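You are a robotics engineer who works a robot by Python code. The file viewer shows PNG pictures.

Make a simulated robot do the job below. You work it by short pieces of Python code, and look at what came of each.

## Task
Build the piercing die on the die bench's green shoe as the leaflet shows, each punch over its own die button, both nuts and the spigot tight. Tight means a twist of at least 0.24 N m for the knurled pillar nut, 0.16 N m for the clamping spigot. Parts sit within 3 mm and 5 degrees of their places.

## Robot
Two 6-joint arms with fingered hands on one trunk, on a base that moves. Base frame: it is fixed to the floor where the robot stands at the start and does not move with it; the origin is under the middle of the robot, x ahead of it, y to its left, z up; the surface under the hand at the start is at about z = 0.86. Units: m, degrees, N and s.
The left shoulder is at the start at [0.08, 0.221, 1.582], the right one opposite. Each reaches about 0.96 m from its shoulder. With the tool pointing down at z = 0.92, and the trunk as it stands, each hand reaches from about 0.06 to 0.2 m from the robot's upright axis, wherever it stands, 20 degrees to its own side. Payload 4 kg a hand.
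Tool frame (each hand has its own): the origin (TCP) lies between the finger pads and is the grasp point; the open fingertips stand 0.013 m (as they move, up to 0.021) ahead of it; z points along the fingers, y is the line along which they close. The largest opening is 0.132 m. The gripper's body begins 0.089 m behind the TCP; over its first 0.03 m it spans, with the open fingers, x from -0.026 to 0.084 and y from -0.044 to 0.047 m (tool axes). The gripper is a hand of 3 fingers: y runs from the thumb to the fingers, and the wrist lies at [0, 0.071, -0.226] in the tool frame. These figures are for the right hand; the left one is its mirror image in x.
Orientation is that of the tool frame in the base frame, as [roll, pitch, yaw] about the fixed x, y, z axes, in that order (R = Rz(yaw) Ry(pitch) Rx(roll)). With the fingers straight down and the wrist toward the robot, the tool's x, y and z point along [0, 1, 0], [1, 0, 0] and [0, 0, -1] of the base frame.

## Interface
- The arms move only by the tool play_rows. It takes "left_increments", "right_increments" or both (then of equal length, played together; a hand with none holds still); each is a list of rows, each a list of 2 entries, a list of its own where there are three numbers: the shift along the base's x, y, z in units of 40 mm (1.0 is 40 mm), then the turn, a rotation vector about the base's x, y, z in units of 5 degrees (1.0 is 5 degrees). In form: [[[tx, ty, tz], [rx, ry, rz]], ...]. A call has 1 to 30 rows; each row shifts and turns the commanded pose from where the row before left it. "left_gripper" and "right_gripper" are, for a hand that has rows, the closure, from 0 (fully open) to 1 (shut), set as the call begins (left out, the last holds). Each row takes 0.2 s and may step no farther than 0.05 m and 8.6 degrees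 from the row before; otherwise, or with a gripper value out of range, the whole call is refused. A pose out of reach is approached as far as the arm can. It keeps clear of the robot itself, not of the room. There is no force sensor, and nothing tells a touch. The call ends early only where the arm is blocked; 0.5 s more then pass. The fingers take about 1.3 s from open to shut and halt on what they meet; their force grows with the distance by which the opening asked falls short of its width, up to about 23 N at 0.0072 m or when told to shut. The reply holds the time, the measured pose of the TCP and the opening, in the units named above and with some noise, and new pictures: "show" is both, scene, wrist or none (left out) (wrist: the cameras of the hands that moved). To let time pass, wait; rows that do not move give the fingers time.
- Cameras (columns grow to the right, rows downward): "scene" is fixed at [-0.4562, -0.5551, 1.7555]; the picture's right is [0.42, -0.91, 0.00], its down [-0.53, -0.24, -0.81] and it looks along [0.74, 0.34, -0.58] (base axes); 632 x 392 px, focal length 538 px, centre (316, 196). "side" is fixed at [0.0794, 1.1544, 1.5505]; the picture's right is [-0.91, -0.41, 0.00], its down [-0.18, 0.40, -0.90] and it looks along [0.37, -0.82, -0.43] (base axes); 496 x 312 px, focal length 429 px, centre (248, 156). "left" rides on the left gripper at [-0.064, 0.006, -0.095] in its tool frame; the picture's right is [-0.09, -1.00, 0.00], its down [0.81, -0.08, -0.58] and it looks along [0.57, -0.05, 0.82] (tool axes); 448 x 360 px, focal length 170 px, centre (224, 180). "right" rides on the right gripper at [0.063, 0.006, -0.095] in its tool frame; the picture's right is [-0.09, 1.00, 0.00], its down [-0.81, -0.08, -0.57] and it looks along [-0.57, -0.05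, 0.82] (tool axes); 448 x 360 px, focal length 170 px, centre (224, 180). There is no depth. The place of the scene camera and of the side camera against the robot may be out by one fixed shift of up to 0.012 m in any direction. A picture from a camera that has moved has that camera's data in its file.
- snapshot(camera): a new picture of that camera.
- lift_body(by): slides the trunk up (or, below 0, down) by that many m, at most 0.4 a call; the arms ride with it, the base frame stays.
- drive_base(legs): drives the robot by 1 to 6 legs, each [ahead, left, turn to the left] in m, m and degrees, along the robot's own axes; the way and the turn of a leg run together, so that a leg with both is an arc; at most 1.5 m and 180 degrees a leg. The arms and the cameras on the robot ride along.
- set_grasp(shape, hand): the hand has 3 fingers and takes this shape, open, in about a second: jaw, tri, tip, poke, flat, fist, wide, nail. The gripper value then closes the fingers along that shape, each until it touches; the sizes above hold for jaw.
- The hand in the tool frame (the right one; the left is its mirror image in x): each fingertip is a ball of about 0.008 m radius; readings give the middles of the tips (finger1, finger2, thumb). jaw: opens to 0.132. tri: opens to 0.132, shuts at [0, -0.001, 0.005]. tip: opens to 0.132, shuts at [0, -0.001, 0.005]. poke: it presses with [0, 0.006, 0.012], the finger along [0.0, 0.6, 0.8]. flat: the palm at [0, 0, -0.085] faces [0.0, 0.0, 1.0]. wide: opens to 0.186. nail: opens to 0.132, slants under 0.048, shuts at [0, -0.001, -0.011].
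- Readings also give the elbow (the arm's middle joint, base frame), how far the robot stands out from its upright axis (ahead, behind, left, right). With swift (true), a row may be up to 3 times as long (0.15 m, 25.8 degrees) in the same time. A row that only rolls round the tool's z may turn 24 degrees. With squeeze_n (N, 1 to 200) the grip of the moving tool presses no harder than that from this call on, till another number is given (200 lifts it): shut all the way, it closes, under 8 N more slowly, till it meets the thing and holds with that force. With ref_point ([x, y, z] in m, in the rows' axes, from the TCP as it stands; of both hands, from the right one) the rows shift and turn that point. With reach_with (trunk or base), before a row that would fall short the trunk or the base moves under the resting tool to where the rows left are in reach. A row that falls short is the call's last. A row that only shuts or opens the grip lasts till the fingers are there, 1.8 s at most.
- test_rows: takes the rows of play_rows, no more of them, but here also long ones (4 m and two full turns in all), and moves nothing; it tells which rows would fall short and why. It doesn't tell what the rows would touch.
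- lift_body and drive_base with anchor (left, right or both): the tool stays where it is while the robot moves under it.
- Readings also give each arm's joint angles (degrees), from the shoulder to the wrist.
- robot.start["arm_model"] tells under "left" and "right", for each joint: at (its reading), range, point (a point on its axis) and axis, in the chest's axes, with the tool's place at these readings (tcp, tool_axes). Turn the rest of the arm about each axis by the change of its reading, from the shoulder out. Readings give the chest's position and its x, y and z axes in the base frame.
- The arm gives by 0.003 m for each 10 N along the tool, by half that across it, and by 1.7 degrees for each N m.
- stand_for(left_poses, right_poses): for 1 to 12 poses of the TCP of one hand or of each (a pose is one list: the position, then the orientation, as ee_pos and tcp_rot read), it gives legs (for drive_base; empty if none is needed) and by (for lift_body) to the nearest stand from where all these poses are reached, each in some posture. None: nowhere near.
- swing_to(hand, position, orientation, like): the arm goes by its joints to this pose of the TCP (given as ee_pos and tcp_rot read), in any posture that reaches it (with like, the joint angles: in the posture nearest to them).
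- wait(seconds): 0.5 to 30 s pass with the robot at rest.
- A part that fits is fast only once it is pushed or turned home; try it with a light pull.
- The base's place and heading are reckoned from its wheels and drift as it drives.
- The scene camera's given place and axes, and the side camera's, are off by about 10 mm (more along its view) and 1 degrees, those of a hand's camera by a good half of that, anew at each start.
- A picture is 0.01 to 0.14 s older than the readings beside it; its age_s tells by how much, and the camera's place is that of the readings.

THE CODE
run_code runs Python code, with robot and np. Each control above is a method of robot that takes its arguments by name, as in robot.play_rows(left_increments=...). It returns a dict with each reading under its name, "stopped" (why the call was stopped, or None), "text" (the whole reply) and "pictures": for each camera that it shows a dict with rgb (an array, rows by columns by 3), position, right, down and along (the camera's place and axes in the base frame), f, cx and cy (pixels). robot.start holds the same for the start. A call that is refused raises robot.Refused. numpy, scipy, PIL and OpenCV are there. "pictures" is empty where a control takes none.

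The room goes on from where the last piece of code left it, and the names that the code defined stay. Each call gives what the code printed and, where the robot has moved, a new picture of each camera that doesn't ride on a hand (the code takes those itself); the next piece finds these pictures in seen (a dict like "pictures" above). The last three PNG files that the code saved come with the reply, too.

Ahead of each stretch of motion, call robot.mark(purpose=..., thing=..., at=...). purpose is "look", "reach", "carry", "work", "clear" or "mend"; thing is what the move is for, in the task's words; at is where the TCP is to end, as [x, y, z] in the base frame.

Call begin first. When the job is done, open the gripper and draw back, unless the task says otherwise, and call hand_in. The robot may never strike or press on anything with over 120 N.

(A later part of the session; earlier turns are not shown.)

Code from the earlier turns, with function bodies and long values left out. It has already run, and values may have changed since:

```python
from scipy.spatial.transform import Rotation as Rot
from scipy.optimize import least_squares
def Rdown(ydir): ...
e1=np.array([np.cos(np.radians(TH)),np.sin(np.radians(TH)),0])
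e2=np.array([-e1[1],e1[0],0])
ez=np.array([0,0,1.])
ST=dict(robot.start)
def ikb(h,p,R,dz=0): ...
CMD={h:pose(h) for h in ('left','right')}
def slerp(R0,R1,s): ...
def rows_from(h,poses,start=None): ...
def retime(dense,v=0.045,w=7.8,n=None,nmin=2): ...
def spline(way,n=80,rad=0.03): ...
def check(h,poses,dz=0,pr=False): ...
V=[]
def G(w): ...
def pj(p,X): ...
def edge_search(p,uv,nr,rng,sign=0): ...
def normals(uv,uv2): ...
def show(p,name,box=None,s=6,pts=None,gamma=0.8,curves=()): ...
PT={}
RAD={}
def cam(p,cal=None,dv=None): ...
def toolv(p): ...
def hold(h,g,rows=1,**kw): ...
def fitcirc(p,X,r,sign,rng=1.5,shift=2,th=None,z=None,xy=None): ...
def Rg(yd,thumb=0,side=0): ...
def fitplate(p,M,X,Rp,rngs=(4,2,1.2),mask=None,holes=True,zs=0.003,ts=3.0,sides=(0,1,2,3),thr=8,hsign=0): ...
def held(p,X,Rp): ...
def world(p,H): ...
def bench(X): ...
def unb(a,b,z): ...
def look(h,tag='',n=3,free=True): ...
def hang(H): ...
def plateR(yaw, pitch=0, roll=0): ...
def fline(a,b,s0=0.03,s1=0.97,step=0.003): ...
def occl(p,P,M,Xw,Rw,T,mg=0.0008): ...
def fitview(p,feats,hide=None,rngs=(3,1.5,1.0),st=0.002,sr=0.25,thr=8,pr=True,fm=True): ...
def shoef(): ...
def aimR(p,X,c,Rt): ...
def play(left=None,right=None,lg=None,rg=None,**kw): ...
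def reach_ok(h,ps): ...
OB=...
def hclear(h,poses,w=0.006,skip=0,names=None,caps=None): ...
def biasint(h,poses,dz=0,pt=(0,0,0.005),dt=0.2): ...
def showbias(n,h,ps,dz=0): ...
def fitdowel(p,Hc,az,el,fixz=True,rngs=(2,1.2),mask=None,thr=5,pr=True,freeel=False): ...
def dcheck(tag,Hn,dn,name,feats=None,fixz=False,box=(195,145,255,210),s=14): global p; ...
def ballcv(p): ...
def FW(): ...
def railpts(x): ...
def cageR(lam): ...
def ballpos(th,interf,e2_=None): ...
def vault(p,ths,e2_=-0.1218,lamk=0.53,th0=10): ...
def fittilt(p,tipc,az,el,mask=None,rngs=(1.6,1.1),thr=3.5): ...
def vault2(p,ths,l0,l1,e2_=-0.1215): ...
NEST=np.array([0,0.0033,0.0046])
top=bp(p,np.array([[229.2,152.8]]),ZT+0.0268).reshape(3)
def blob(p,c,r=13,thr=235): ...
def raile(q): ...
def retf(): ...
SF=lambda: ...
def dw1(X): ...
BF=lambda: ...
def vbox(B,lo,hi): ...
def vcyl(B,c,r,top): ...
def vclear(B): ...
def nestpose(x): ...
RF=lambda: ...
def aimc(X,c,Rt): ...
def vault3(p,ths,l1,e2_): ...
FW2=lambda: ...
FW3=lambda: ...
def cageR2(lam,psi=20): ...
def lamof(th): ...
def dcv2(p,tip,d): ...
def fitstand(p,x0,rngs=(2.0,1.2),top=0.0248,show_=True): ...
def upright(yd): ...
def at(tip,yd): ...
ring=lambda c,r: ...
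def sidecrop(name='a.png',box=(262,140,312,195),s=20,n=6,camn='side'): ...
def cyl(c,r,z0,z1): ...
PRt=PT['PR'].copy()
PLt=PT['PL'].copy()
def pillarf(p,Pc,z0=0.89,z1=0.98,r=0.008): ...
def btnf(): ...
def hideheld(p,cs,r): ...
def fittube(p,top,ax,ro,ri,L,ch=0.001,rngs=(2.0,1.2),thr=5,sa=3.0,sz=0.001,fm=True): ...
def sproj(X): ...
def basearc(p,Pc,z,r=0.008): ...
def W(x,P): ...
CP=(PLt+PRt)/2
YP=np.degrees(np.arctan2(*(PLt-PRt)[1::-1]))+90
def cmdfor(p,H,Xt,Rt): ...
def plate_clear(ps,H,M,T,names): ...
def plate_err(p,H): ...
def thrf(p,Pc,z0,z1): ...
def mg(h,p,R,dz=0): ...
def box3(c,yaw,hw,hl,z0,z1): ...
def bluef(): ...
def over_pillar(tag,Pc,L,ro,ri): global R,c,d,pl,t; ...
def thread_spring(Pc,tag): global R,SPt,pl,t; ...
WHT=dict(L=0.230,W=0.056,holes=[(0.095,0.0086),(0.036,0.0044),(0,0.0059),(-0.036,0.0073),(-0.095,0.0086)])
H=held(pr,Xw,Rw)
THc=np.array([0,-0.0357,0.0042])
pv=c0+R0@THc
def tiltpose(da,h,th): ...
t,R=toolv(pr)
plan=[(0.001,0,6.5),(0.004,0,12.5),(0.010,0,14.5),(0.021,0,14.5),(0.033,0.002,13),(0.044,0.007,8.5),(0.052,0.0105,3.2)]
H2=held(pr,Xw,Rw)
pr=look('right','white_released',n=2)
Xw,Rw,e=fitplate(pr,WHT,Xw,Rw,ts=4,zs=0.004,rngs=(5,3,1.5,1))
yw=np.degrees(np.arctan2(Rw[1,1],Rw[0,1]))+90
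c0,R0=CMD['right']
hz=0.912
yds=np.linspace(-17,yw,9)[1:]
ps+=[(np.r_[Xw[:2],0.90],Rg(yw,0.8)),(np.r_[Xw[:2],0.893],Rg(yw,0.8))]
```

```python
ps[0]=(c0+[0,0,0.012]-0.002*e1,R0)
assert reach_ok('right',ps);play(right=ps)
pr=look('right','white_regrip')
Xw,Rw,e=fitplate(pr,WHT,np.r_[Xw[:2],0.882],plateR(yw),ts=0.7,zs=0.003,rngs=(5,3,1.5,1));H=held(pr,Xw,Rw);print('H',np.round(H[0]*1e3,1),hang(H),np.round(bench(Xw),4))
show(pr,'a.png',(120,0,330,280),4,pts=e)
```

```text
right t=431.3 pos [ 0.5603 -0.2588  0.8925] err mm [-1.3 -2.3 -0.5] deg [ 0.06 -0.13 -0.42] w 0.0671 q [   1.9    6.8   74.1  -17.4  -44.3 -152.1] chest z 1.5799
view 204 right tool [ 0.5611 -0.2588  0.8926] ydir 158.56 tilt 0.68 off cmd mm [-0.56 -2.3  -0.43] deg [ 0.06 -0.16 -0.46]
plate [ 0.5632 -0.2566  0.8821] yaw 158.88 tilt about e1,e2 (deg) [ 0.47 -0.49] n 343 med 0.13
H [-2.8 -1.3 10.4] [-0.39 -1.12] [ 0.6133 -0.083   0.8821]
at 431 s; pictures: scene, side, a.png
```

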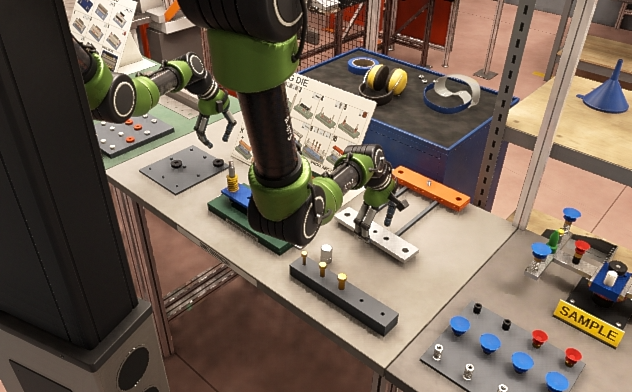

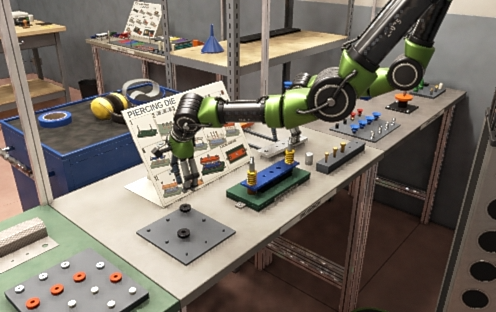

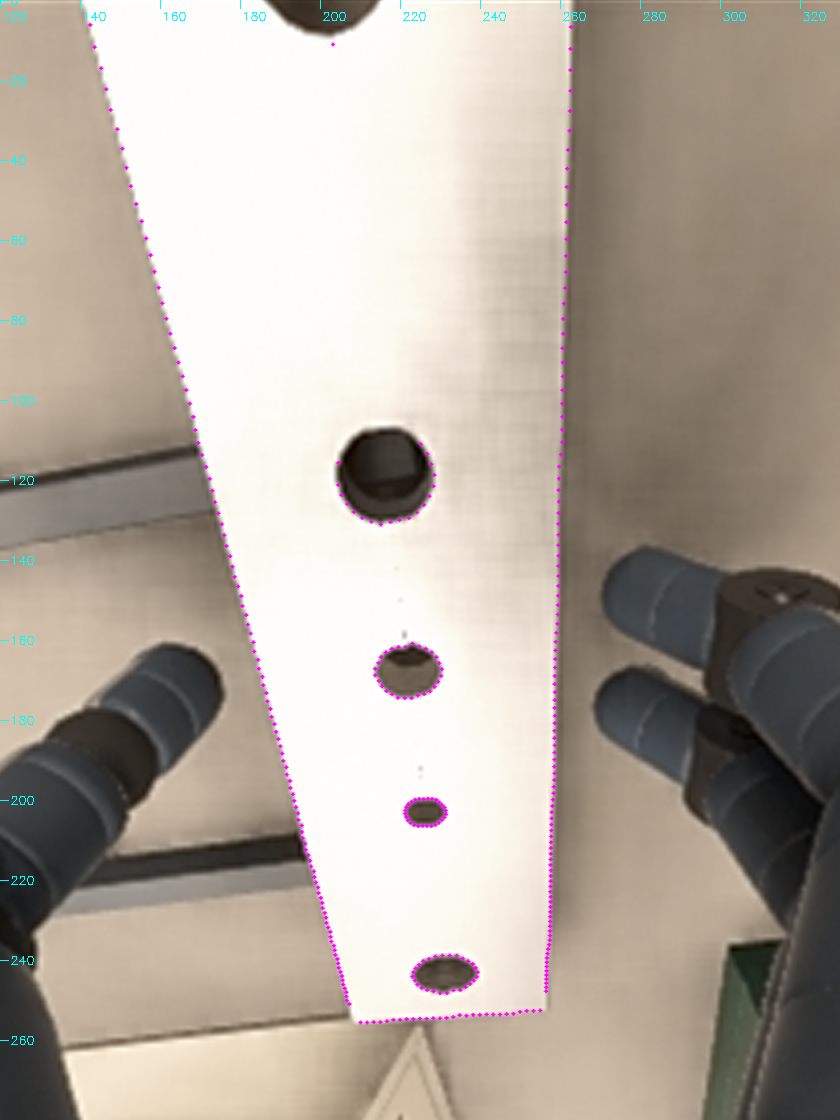

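```python
yw=np.degrees(np.arctan2(Rw[1,1],Rw[0,1]))+90
Rgr=Rg(yw,0.8)
g=aimR(pr,Xw-[0,0,0.0068],[0.0003,-0.0002,0.0045],Rgr);c0=CMD['right'][0]
play(right=[(g[0]+[0,0,0.005],g[1]),g,g])
pr=look('right','white_pre',n=2)
Xw,Rw,e=fitplate(pr,WHT,Xw,Rw,ts=0.7,zs=0.002,rngs=(3,1.5,1));H=held(pr,Xw,Rw);print('H',np.round(H[0]*1e3,1),hang(H))
```

```text
right t=432.1 pos [ 0.5626 -0.2563  0.8802] err mm [-1.2 -2.4 -0.1] deg [ 0.02 -0.25 -0.14] w 0.0671 q [   1.6    7.9   70.6  -18.   -42.1 -151.4] chest z 1.5799
view 205 right tool [ 0.5633 -0.2559  0.8805] ydir 159.19 tilt 0.72 off cmd mm [-0.43 -1.95  0.2 ] deg [ 0.07 -0.25 -0.15]
plate [ 0.5629 -0.2562  0.8827] yaw 158.99 tilt about e1,e2 (deg) [ 0.41 -0.39] n 331 med 0.13
H [ 0.5  0.4 -2.3] [-0.4  -1.08]
at 432 s; pictures: scene, side
```

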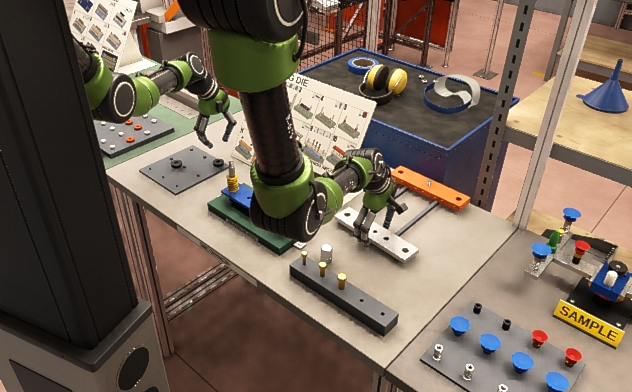

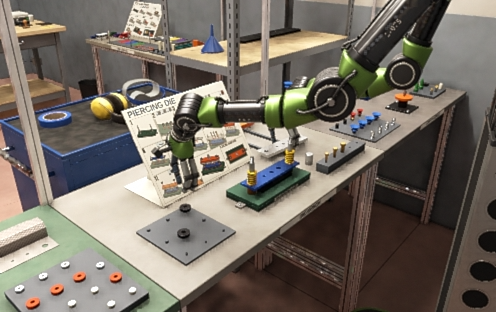

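```python
robot.mark(purpose='carry',thing='white punch plate',at=[float(CP[0]),float(CP[1]),0.969])
hold('right',1.0,squeeze_n=15)
assert ST['right_grip_width']>0.048
c0,R0=CMD['right']
play(right=[(c0+[0,0,z],R0) for z in(0.004,0.012,0.024)])
pr=look('right','white_lift',n=2)
Xw,Rw,e=fitplate(pr,WHT,*world(pr,H),ts=3,zs=0.004,rngs=(4,2,1));H=held(pr,Xw,Rw);print('H',np.round(H[0]*1e3,1),hang(H),ST['right_fingertips'])
hv=cmdfor(pr,H,np.r_[CP[:2],1.0042+0.010+0.012],plateR(YP));hv=(hv[0]+[0,-0.001,0],hv[1])
c0,R0=CMD['right']
way=[(unb(0.59,-0.075,0.96),slerp(R0,hv[1],0.5)),(unb(0.555,0.0,1.03),hv[1]),(unb(0.49,0.14,1.04),hv[1]),hv]
ps=retime(spline([CMD['right']]+way,rad=0.05),0.038,7.8)
print(len(ps),reach_ok('right',ps),plate_clear(ps,H,WHT,0.01,['leaf','PL','PR']),hclear('right',ps,w=0.052,names=['PL','PR','leaf']))
show(pr,'a.png',(120,0,330,280),3,pts=e)
```

```text
right t=433.4 pos [ 0.5626 -0.2564  0.8801] err mm [-1.2 -2.5 -0.2] deg [ 0.12 -0.29 -0.04] w 0.0514 q [   1.6    7.9   70.6  -17.9  -42.1 -151.4] chest z 1.5799
right t=434.6 pos [ 0.5615 -0.2556  0.9041] err mm [-2.3 -1.7 -0.2] deg [ 0.12 -0.29 -0.04] w 0.0514 q [   1.5    6.7   76.3  -16.7  -46.3 -153.1] chest z 1.5799
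view 206 right tool [ 0.5623 -0.2548  0.9044] ydir 159.19 tilt 0.68 off cmd mm [-1.5  -0.85  0.11] deg [ 0.09 -0.3  -0.15]
plate [ 0.5623 -0.2551  0.9064] yaw 159.07 tilt about e1,e2 (deg) [ 0.52 -0.14] n 303 med 0.15
H [ 0.3 -0.1 -2.1] [-0.46 -0.78] [[0.0114, 0.0346, 0.0044], [-0.0112, 0.0343, 0.0053], [-0.0004, -0.0342, 0.0046]]
12 True {'leaf': 32.2, 'PL': 20.3, 'PR': 20.6} {'PR': (np.float64(22.2), 18)}
at 435 s; pictures: scene, side, a.png
```

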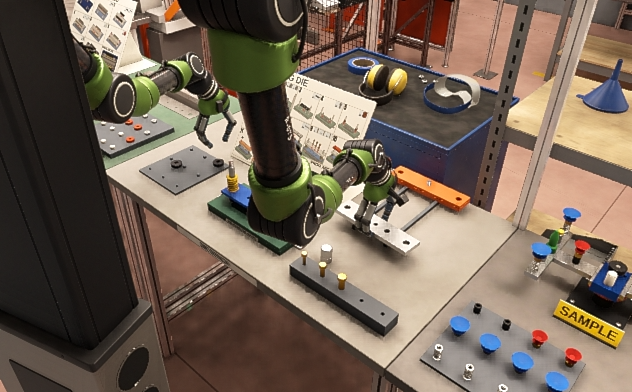

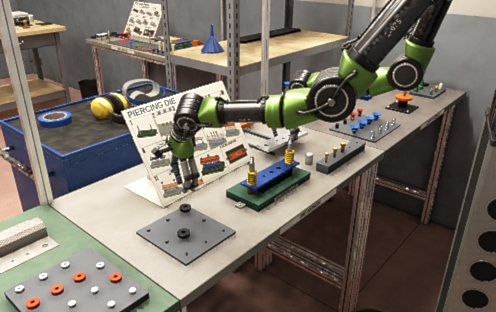

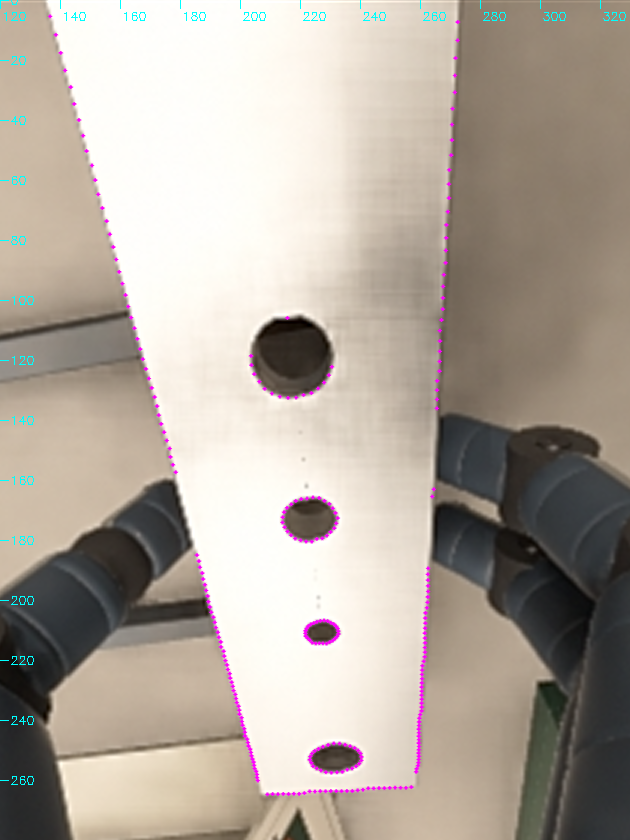

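```python
play(right=ps)
pr=look('right','white_over')
Xw,Rw,e=fitplate(pr,WHT,*world(pr,H),ts=3,zs=0.004,rngs=(4,2,1));H=held(pr,Xw,Rw);print('H',np.round(H[0]*1e3,1),hang(H))
plate_err(pr,H)
feats=[fline(PT['tNR'],PT['tNL']),fline(PT['tNR'],unb(0.582,0.4309,0.8661))]
show(pr,'a.png',(130,60,330,300),5,pts=e,curves=[pj(pr,f[0]) for f in feats+bluef()+shoef()])
```

```text
right t=437.8 pos [0.4973 0.0373 1.0246] err mm [-0.8 -1.   0.6] deg [ 0.11 -0.49 -0.49] w 0.0516 q [ -38.4   10.3   91.7  -32.3  -79.2 -125.1] chest z 1.5795
view 207 right tool [0.4981 0.0371 1.0243] ydir 162.94 tilt 0.76 off cmd mm [-0.02 -1.17  0.21] deg [ 0.11 -0.44 -0.54]
plate [0.4982 0.0366 1.0262] yaw 162.79 tilt about e1,e2 (deg) [ 0.08 -0.29] n 297 med 0.14
H [ 0.5 -0.2 -2. ] [-0.5  -0.93]
plate-pillars mm [ 1.82 -1.01] top z 1.0262 dyaw -0.43 left up 0.08 far up 0.29
at 438 s; pictures: scene, side, a.png
```

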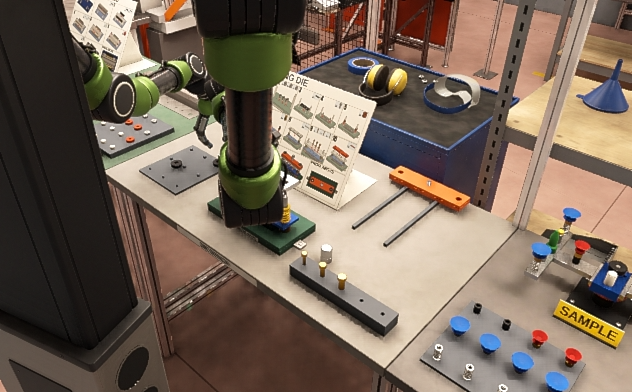

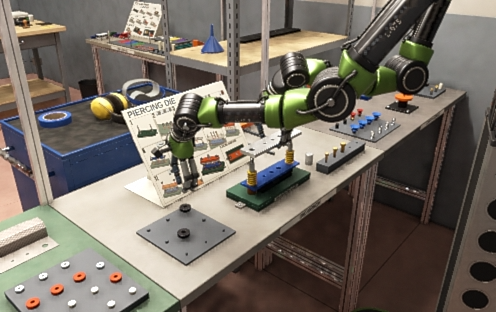

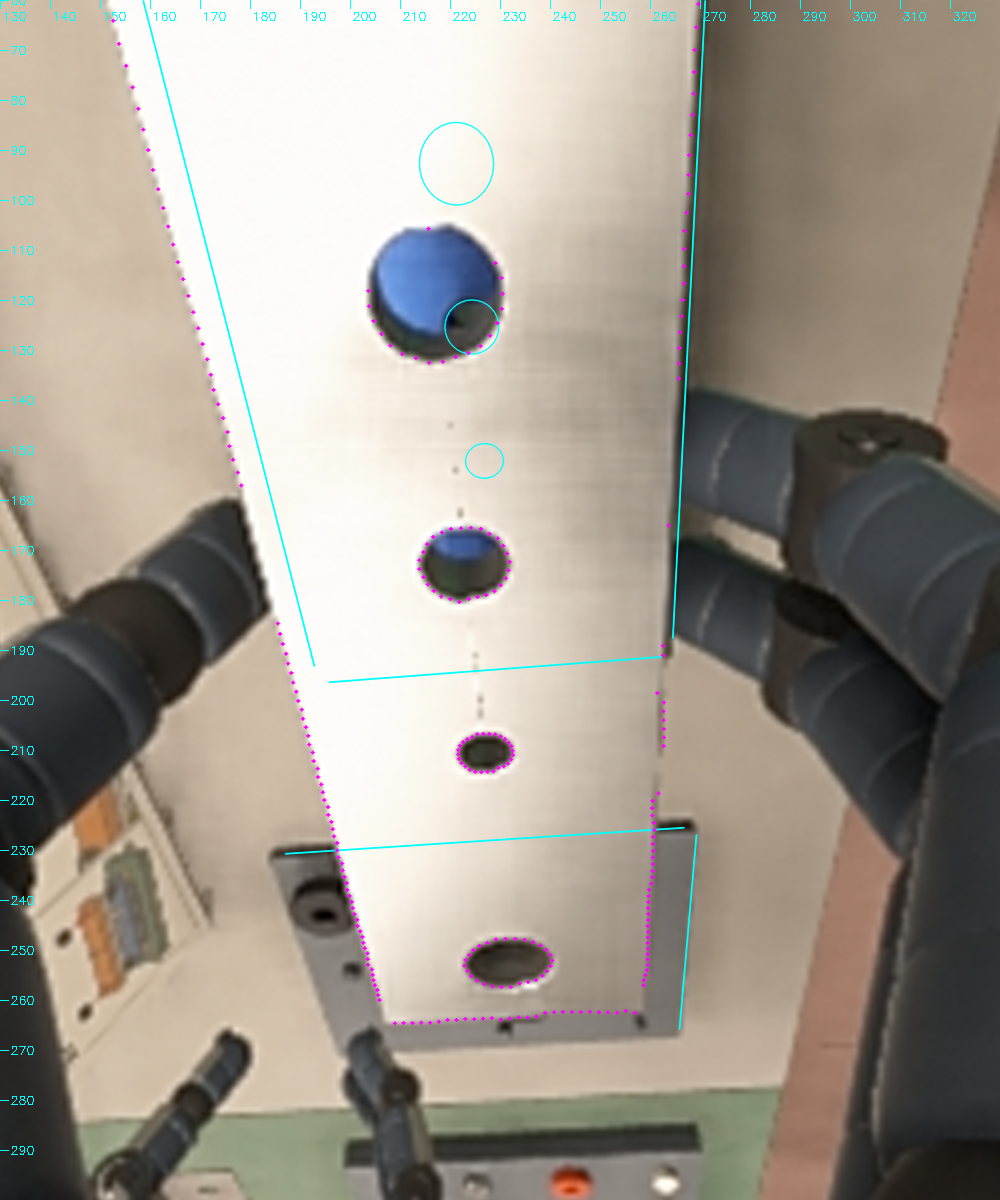

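```python
q=cmdfor(pr,H,np.r_[CP[:2],0.998]-0.0007*e2+0.0002*e1,plateR(YP));c0,R0=CMD['right'];dz=c0[2]-q[0][2]
ps=[(q[0]+[0,0,dz*f],q[1]) for f in(0.85,0.62,0.4,0.18,0)]
assert reach_ok('right',ps);play(right=ps)
pr=look('right','white_thread')
Xw,Rw,e=fitplate(pr,WHT,*world(pr,H),ts=3,zs=0.004,rngs=(3,2,1));H=held(pr,Xw,Rw);print('H',np.round(H[0]*1e3,1),hang(H))
plate_err(pr,H)
hp=lambda P,uv:occl(pr,P,WHT,Xw,Rw,0.010)&(P[:,2]<0.99)
feats2=feats+shoef()[:3]
e=fitview(pr,feats2,hide=hp,rngs=(1.6,1.2,1),st=0.001,sr=0.2)
Xw,Rw=plate_err(pr,H)
show(pr,'a.png',(130,60,330,300),4,pts=e,curves=[pj(pr,f[0]) for f in bluef()])
show(pr,'b.png',(205,232,260,276),18,curves=[pj(pr,ring(PLt,0.005)),pj(pr,ring(PLt-[0,0,0.003],0.006)),pj(pr,ring(Xw+0.095*Rw[:,1],0.0086))])
```

```text
right t=439.6 pos [0.4955 0.0359 0.9951] err mm [-1.2 -3.1 -0.7] deg [ 0.06 -0.57 -0.32] w 0.0516 q [ -38.6    9.8   87.5  -32.8  -75.1 -122.9] chest z 1.5795
view 208 right tool [0.496  0.0369 0.9955] ydir 163.55 tilt 0.98 off cmd mm [-0.68 -2.15 -0.25] deg [ 0.06 -0.53 -0.36]
plate [0.496  0.0362 0.9977] yaw 163.45 tilt about e1,e2 (deg) [-0.07  0.3 ] n 298 med 0.13
H [ 0.7 -0.1 -2.2] [-0.44 -0.54]
plate-pillars mm [-0.15 -2.  ] top z 0.9977 dyaw 0.23 left up -0.07 far up -0.30
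fitview d mm [-0.15  0.13 -0.87] +- [0.58 0.82 0.34] deg [-0.03  0.02 -0.14] | per feat (n,mean,med): [(55, -0.05, 0.13), (18, 0.01, 0.11), (64, -0.06, 0.12), (45, 0.01, 0.13)]
plate-pillars mm [-0.19 -1.99] top z 0.9968 dyaw 0.09 left up -0.11 far up -0.30
Traceback (most recent call last):
  File "code295", line 13, in <module>
    show(pr,'b.png',(205,232,260,276),18,curves=[pj(pr,ring(PLt,0.005)),pj(pr,ring(PLt-[0,0,0.003],0.006)),pj(pr,ring(Xw+0.095*Rw[:,1],0.0086))])
                                                       ~~~~^^^^^^^^^^^
  File "code237", line 7, in <lambda>
    a=np.linspace(0,2*np.pi,40);ring=lambda c,r:np.array(c)+r*np.c_[np.cos(a),np.sin(a),0*a]
                                                              ~~~~~^^^^^^^^^^^^^^^^^^^^^^^^^
ValueError: all the input array dimensions except for the concatenation axis must match exactly, but along dimension 0, the array at index 0 has size 3 and the array at index 2 has size 0
at 440 s; pictures: scene, side, a.png
```

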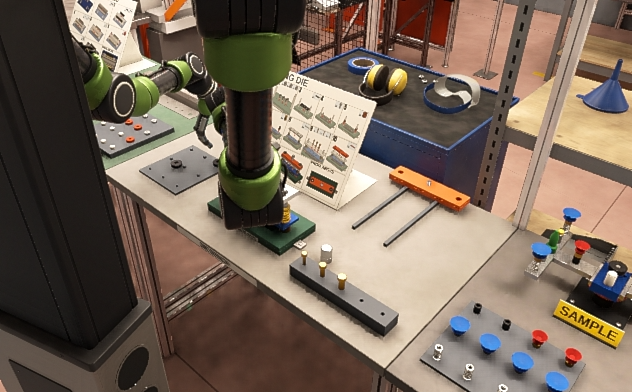

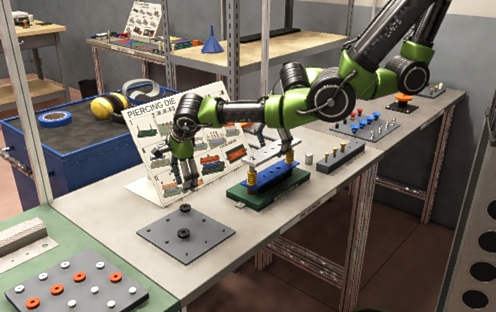

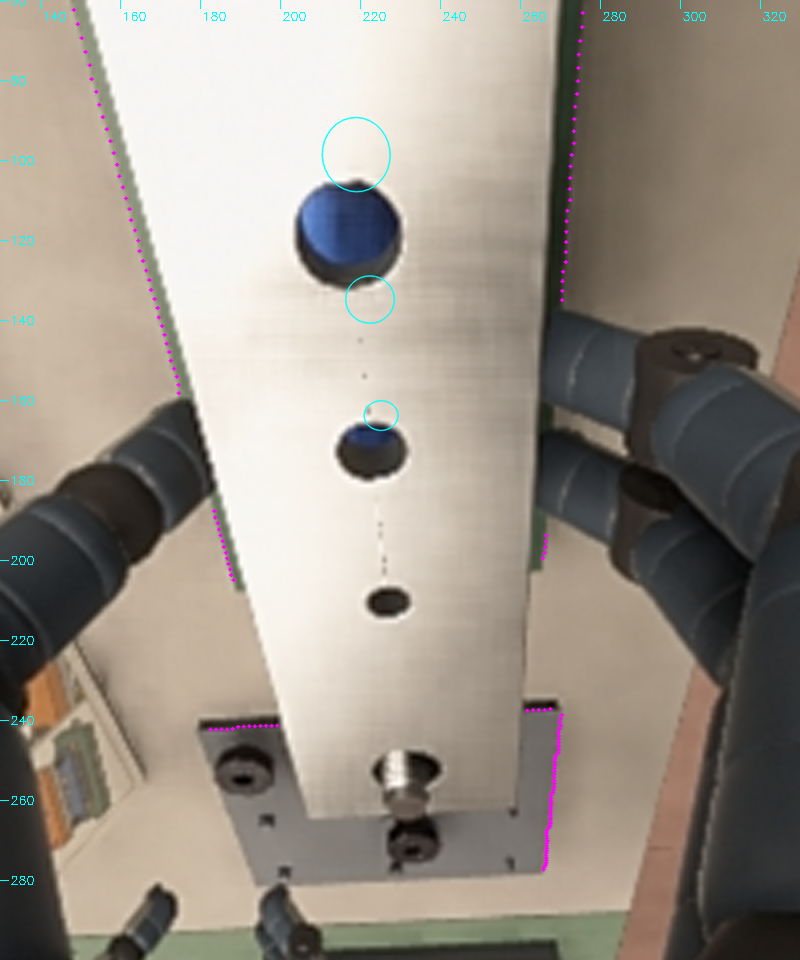

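```python
def ring(c,r):
    th=np.linspace(0,2*np.pi,40);return np.array(c)+r*np.c_[np.cos(th),np.sin(th),0*th]
show(pr,'b.png',(210,238,255,274),22,curves=[pj(pr,ring(PLt,0.005)),pj(pr,ring(PLt-[0,0,0.003],0.006)),pj(pr,ring(Xw+0.095*Rw[:,1],0.0086))])
q=V[184];show(q,'a.png',(210,234,255,270),22,curves=[pj(q,ring(PLt,0.005)),pj(q,ring(PLt-[0,0,0.003],0.006))])
```

```text
at 440 s; pictures: b.png, a.png
```

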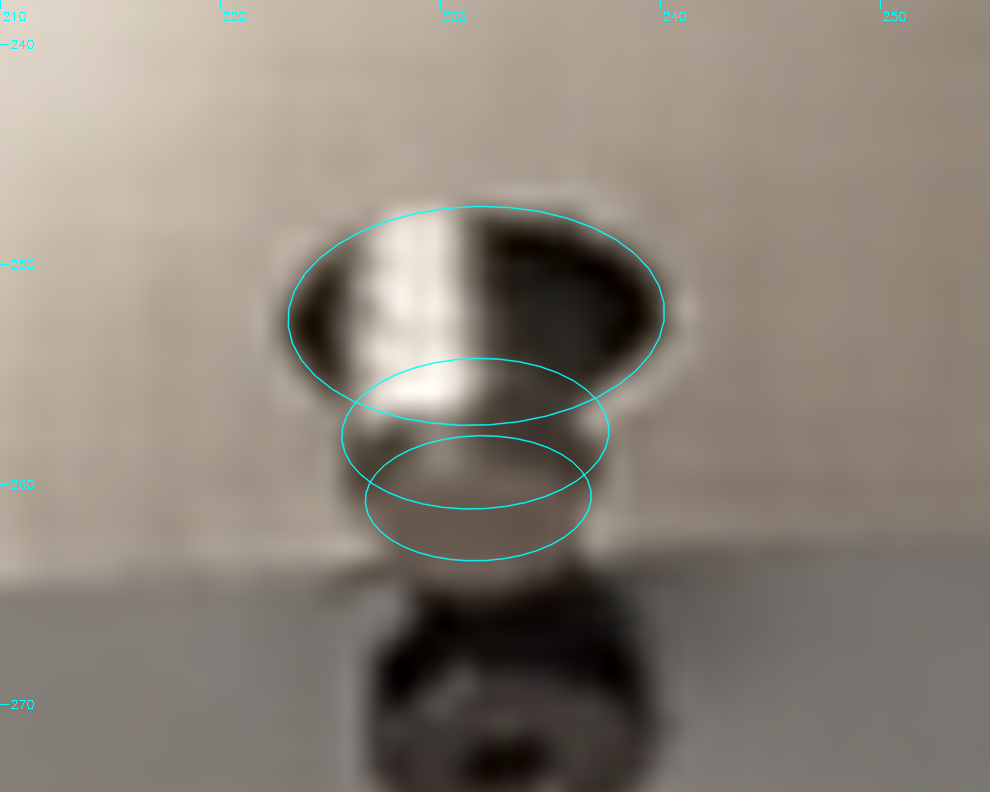

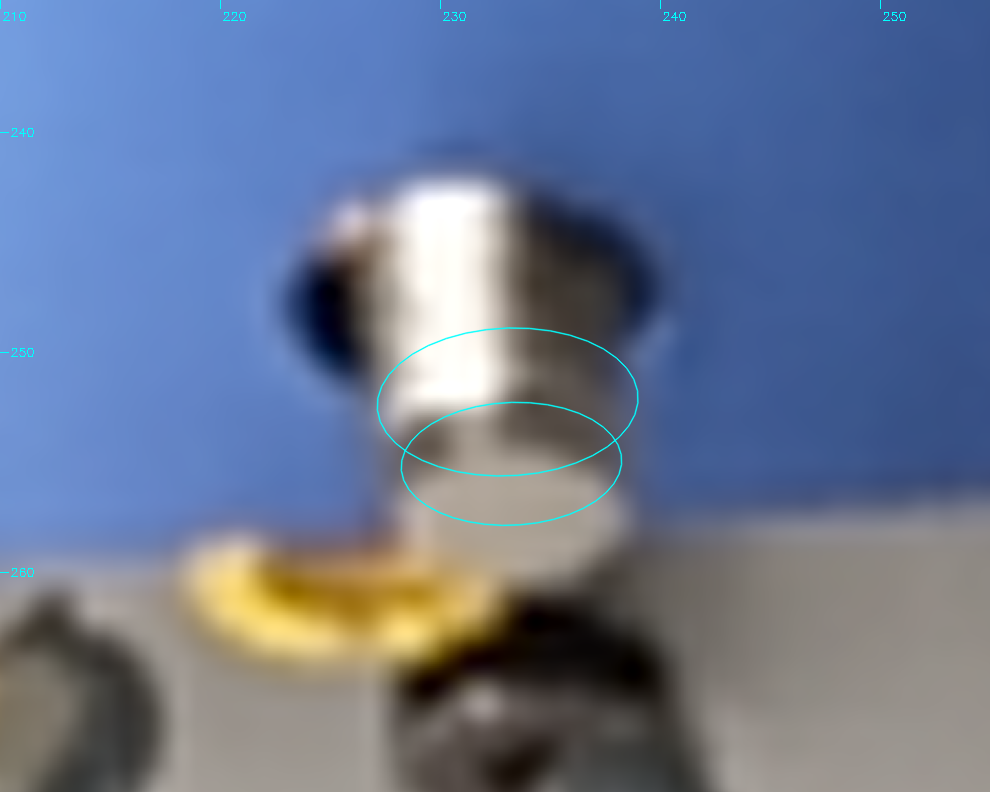

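```python
q=cmdfor(pr,H,np.r_[CP[:2],0.9745]-0.0006*e2,plateR(YP));c0,R0=CMD['right'];dz=c0[2]-q[0][2]
ps=[(q[0]+[0,0,dz*f],q[1]) for f in(0.9,0.72,0.5,0.25,0)]
play(right=ps)
pr=look('right','white_sh',n=2)
Xw,Rw,e=fitplate(pr,WHT,*world(pr,H),ts=3,zs=0.004,rngs=(5,3,2,1));H2=held(pr,Xw,Rw);print('H',np.round(H2[0]*1e3,1),hang(H2),len(e))
plate_err(pr,H2);show(pr,'a.png',(120,0,330,300),3,pts=e)
if len(e)>180 and abs(hang(H2)[0]-hang(H)[0])<1.0 and H2[0][2]>H[0][2]-0.001:
    H=H2;c0,R0=CMD['right'];ztop=world(pr,H)[0][2]
    play(right=[(c0+[0,0,(0.9675-ztop)*f],R0) for f in(0.6,1)])
    robot.mark(purpose='clear',thing='white punch plate',at=[0.55,0.02,1.02])
    hold('right',G(0.068),squeeze_n=200)
    pr=look('right','white_rel')
    e=fitview(pr,feats2,hide=lambda P,uv:occl(pr,P,WHT,*world(pr,H),0.010),rngs=(1.6,1.2,1),st=0.001,sr=0.2)
    Xw,Rw,e=fitplate(pr,WHT,*world(pr,H),ts=3,zs=0.004,rngs=(4,2,1));plate_err(pr,held(pr,Xw,Rw));show(pr,'b.png',pts=e)
```

```text
right t=441.0 pos [0.4961 0.0388 0.9723] err mm [-1.2 -1.5 -1.2] deg [ 0.05 -0.25 -0.32] w 0.0516 q [ -38.7   10.2   83.4  -33.4  -72.  -120.6] chest z 1.5795
view 209 right tool [0.4969 0.039  0.9723] ydir 163.45 tilt 0.97 off cmd mm [-0.38 -1.34 -1.21] deg [ 0.01 -0.24 -0.37]
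plate [0.4969 0.0382 0.9745] yaw 163.38 tilt about e1,e2 (deg) [0.04 0.4 ] n 296 med 0.14
H [ 0.7 -0.2 -2.2] [-0.58 -0.41] 296
plate-pillars mm [0.12 0.2 ] top z 0.9745 dyaw 0.17 left up 0.04 far up -0.40
right t=441.7 pos [0.4964 0.0389 0.9663] err mm [-0.9 -1.4 -0.2] deg [ 0.05 -0.25 -0.32] w 0.0516 q [ -38.7   10.2   82.3  -33.6  -71.1 -119.9] chest z 1.5795
right t=442.8 pos [0.4974 0.0386 0.9664] err mm [ 0.1 -1.7 -0.1] deg [ 0.05 -0.25 -0.32] w 0.0671 q [ -38.8   10.2   82.2  -33.6  -71.  -119.8] chest z 1.5795
view 210 right tool [0.4973 0.039  0.9665] ydir 163.44 tilt 0.94 off cmd mm [ 0.07 -1.34 -0.04] deg [ 0.06 -0.26 -0.38]
fitview d mm [-0.88  0.58 -0.98] +- [0.47 0.64 0.28] deg [-0.08  0.17 -0.03] | per feat (n,mean,med): [(55, -0.02, 0.13), (23, -0.09, 0.13), (65, -0.02, 0.12), (50, -0.02, 0.13), (6, -0.16, 0.18)]
plate [0.497  0.0386 0.9684] yaw 163.35 tilt about e1,e2 (deg) [0.2  0.49] n 321 med 0.14
plate-pillars mm [0.15 0.57] top z 0.9684 dyaw 0.14 left up 0.20 far up -0.49
at 443 s; pictures: scene, side, a.png, b.png
```

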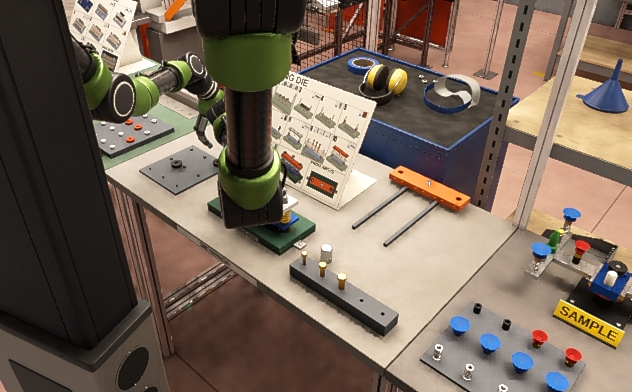

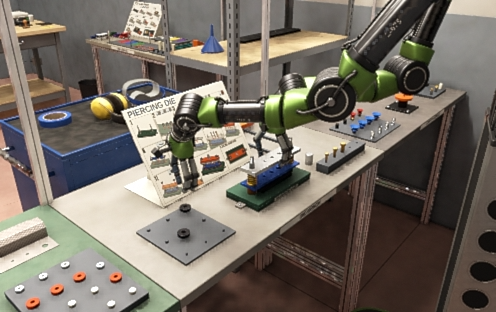

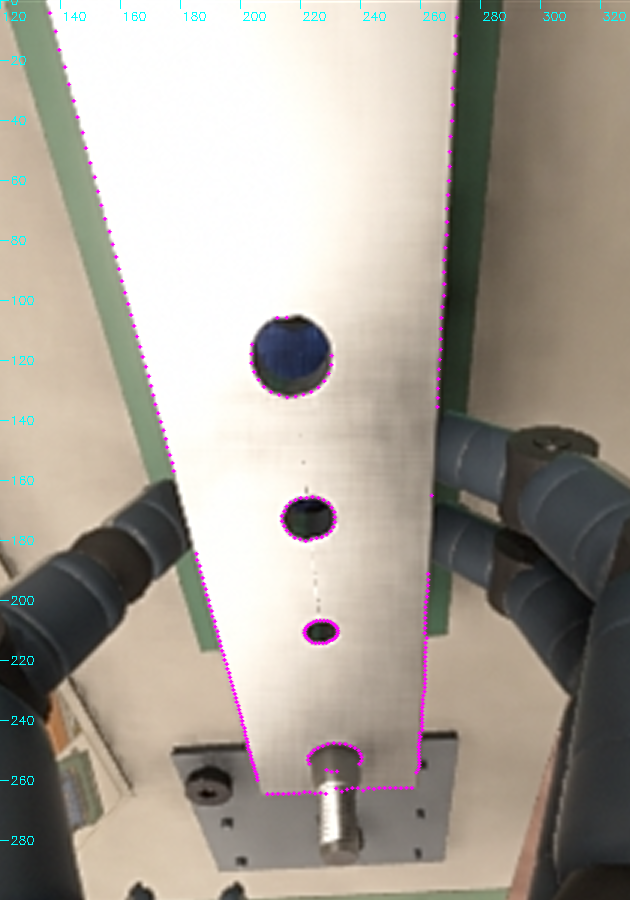

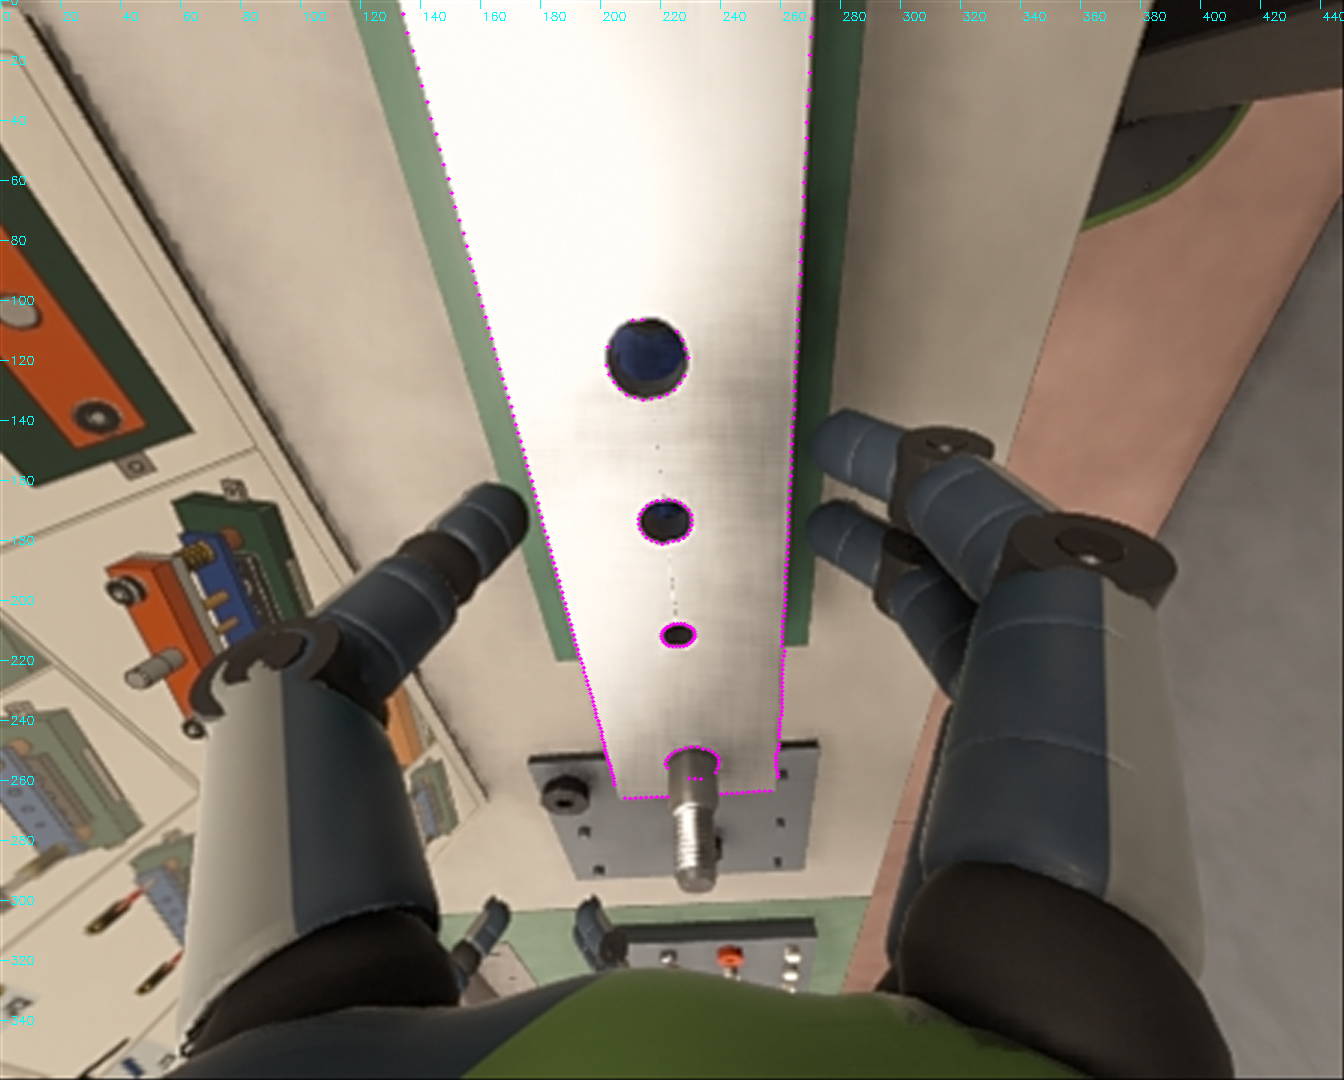

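```python
OB['white']=box3(CP,YP,0.028,0.115,0.9584,0.9684)
OB['PL']=lambda X,f=cyl(PLt,0.008,0.88,0.983),g=cyl(PLt,0.006,0.88,1.0062):min(f(X),g(X))
OB['PR']=lambda X,f=cyl(PRt,0.008,0.88,0.983),g=cyl(PRt,0.006,0.88,1.0062):min(f(X),g(X))
XW,RW=Xw.copy(),Rw.copy();XW[2]=0.9684
HOLE={k:np.r_[(CP+0.0002*e1+y*plateR(YP)[:,1])[:2],0.9684] for k,y in(('Ps',0.036),('Pm',0),('Pl',-0.036))}
print({k:(PT[k],RAD.get(k)) for k in HOLE})
c0,R0=CMD['right']
for yd in(100,114,128,140):
    Rt=Rg(yd,2.5);out=[]
    for k in('Ps','Pm','Pl'):
        g=PT[k]-[0,0,0.004]-Rt@NEST;h=HOLE[k]+[0,0,0.014]-Rt@NEST
        way=[(c0+[0,0,0.07],R0),(g+[0,0,0.12],Rt),(g,Rt),(g+[0,0,0.12],Rt),(h+[0,0,0.075],Rt),(h,Rt)]
        r=robot.test_rows(right_increments=rows_from('right',way))
        out.append((k,r['text'][:21],hclear('right',[(h,Rt)],w=0.024,names=['PL','PR']),round(check('right',way))))
    print(yd,out)
```

```text
{'Ps': (array([ 0.3714, -0.1548,  0.9277]), None), 'Pm': (array([ 0.3555, -0.2071,  0.9277]), None), 'Pl': (array([ 0.3396, -0.2594,  0.9277]), None)}
100 [('Ps', 'right hand would fall', {'PL': (np.float64(9.5), 26)}, -2), ('Pm', 'right hand would fall', {}, -3), ('Pl', 'right hand would fall', {'PR': (np.float64(9.9), 45)}, -3)]
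114 [('Ps', 'every row is in reach', {'PL': (np.float64(13.5), 26)}, 5), ('Pm', 'every row is in reach', {}, 5), ('Pl', 'every row is in reach', {'PR': (np.float64(21.0), 44)}, 5)]
128 [('Ps', 'every row is in reach', {'PL': (np.float64(20.1), 25)}, 13), ('Pm', 'every row is in reach', {}, 12), ('Pl', 'every row is in reach', {}, 12)]
140 [('Ps', 'every row is in reach', {'PL': (np.float64(26.0), 19)}, 19), ('Pm', 'every row is in reach', {}, 19), ('Pl', 'every row is in reach', {}, 17)]
at 443 s; pictures: scene, side
```

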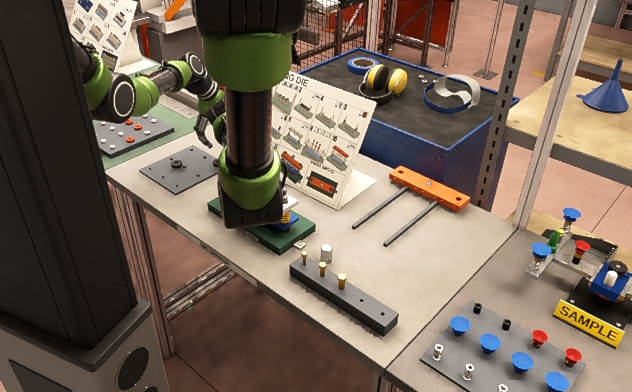

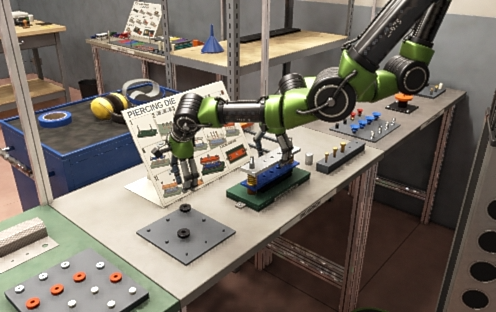

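```python
RP=Rg(130,2.5)
g=PT['Ps']-[0,0,0.004]-RP@NEST+[0.0005,0.0015,0]
c0,R0=CMD['right']
way=[(c0+[0,0,0.065],R0),(unb(0.445,0.08,1.045),Rg(148,2)),(g+[0.004,0.012,0.07],RP),(g+[0,0,0.018],RP)]
ps=retime(spline([CMD['right']]+way,rad=0.03),0.04,7.8)
print(len(ps),hclear('right',ps[:3],w=0.068),hclear('right',ps[3:],w=0.04))
assert reach_ok('right',ps)
robot.mark(purpose='reach',thing='small punch',at=[float(x) for x in g])
play(right=ps[:2]);play(right=ps[2:],rg=G(0.019))
pr=look('right','Ps_hov');fitview(pr,BF())
X2,r2,rms2,e2_=fitcirc(pr,PT['Ps'],0.006,0,shift=3);print(X2,r2,rms2,PT['Ps'])
show(pr,'a.png',(175,105,275,205),10,pts=e2_,gamma=0.7,curves=[pj(pr,ring(PT['Ps']-[0,0,0.001],0.00675)),pj(pr,ring(PT['Ps']-[0,0,0.008],0.00675)),pj(pr,ring(np.r_[PT['Ps'][:2],0.892],0.0043))])
```

```text
11 {'white': (np.float64(7.4), 0)} {'Ps': (np.float64(16.8), 0), 'PR': (np.float64(22.2), 36)}
right t=443.8 pos [0.4968 0.0395 1.0075] err mm [-0.3 -0.6  0.8] deg [ 0.05 -0.25 -0.28] w 0.0672 q [ -38.7   10.    89.2  -32.6  -76.7 -123.8] chest z 1.5795
right t=446.9 pos [ 0.3727 -0.1585  0.9466] err mm [-1.4 -2.6  0.5] deg [-0.16 -0.27  0.3 ] w 0.0183 q [ -23.6  -16.4  107.   -36.6  -80.2 -103.4] chest z 1.5805
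view 211 right tool [ 0.373  -0.1583  0.9468] ydir 130.19 tilt 2.25 off cmd mm [-1.15 -2.34  0.72] deg [-0.09 -0.29  0.18]
fitview d mm [ 0.59  0.52 -1.08] +- [0.53 0.79 0.52] deg [ 0.25 -0.17 -0.07] | per feat (n,mean,med): [(51, -0.08, 0.0), (38, 0.07, 0.14), (4, 0.38, 0.38), (34, -0.08, 0.07)]
[ 0.3712 -0.1547  0.9277] 0.006103660067497073 0.3006298051682894 [ 0.3714 -0.1548  0.9277]
at 447 s; pictures: scene, side, a.png
```

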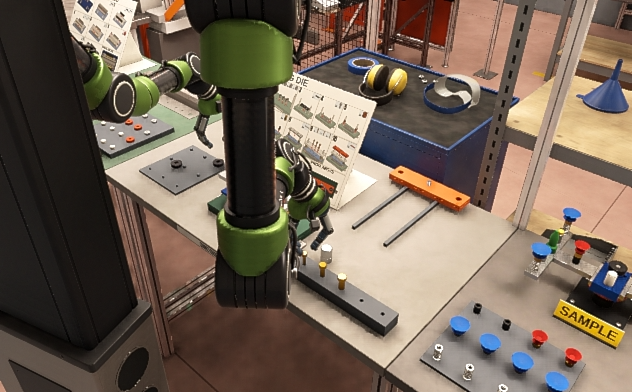

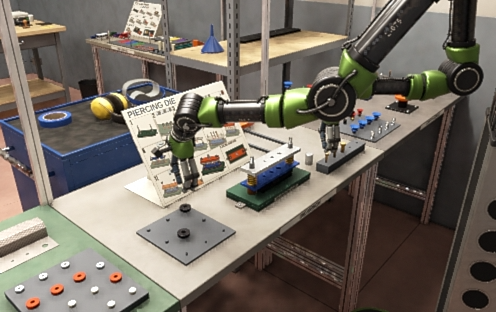

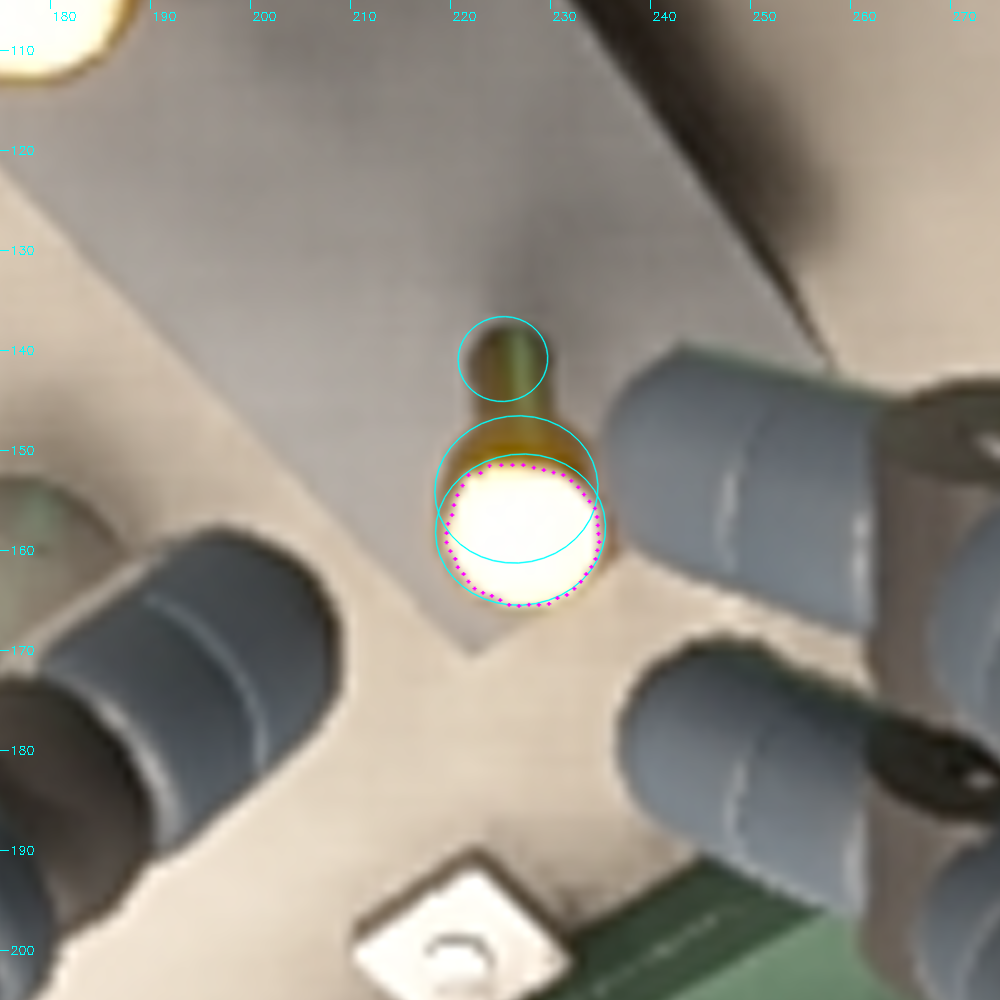

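```python
def fithead(p,top,r,hh=0.008,ch=0.0008,ax=None,rngs=(1.6,1.1),zs=0.0006):
    top=np.array(top,float);ax=-ez if ax is None else ax;o=cam(p)[0]
    def model(x):
        c=top+x;m=(o-c)-ax*((o-c)@ax);D=np.linalg.norm(m);m/=D;n=np.cross(ax,m);P=[];T=[];I=[]
        def add(s,rr,aa,i):
            for a in aa:P.append(c+s*ax+rr*(np.cos(a)*m+np.sin(a)*n));T.append(-np.sin(a)*m+np.cos(a)*n);I.append(i)
        add(0,r-ch,np.linspace(0,2*np.pi,32,endpoint=False),0)
        return np.array(P),np.array(T),np.array(I)
    x=np.zeros(3)
    for rng in rngs:
        P,T,I=model(x);uv=pj(p,P);nr=normals(uv,pj(p,P+1e-4*T));e,m,ok=edge_search(p,uv,nr,rng);ok&=m>8
        s=least_squares(lambda y:np.r_[np.sum((pj(p,model(y[:3])[0][ok])-e[ok])*nr[ok],1)+y[3],y[2]/0.00005],np.r_[x,0],loss='cauchy',f_scale=0.35,x_scale=[1e-3]*3+[1]);x=s.x[:3]
    return top+x,e[ok]
def goto_head(k,r):
    global pr,t,R,top
    top,e=fithead(pr,PT[k],r)
    nest=NEST*[1,0,1]+[0,0.0032-(r-0.00675)*0.24,0]
    g=aimR(pr,top-[0,0,0.0042],nest,RP);c0=CMD['right'][0]
    ps=[(g[0]+[0,0,0.008],g[1]),(g[0]+[0,0,0.002],g[1]),g];assert reach_ok('right',ps);play(right=ps)
    pr=look('right',k+'_at');fitview(pr,BF());t,R=toolv(pr)
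    top,e=fithead(pr,top,r);print('top',top,'mid-head in tool',np.round(R.T@(top-[0,0,0.004]-t)*1e3,1),'want',nest*1e3)
    show(pr,'a.png',(185,120,275,205),10,pts=e,gamma=0.7,curves=[pj(pr,ring(top-[0,0,0.001],r)),pj(pr,ring(top-[0,0,0.008],r)),pj(pr,ring(np.r_[top[:2],0.892],r-0.0025))])
goto_head('Ps',0.00675)
```

```text
right t=447.8 pos [ 0.3726 -0.1574  0.9274] err mm [-1.  -1.6 -0.6] deg [-0.23 -0.14 -0.19] w 0.0183 q [ -23.8  -15.7  103.3  -36.9  -78.7 -101.4] chest z 1.5805
view 212 right tool [ 0.3722 -0.1571  0.927 ] ydir 129.64 tilt 2.42 off cmd mm [-1.44 -1.29 -0.96] deg [-0.19 -0.22 -0.23]
fitview d mm [1.25 0.81 0.16] +- [0.45 0.75 0.44] deg [ 0.1  -0.08 -0.06] | per feat (n,mean,med): [(43, 0.0, 0.01), (33, 0.02, 0.09), (4, 0.35, 0.56), (37, -0.02, 0.0)]
top [ 0.3712 -0.154   0.9277] mid-head in tool [0.4 3.  3.8] want [0.  3.2 4.6]
at 448 s; pictures: scene, side, a.png
```

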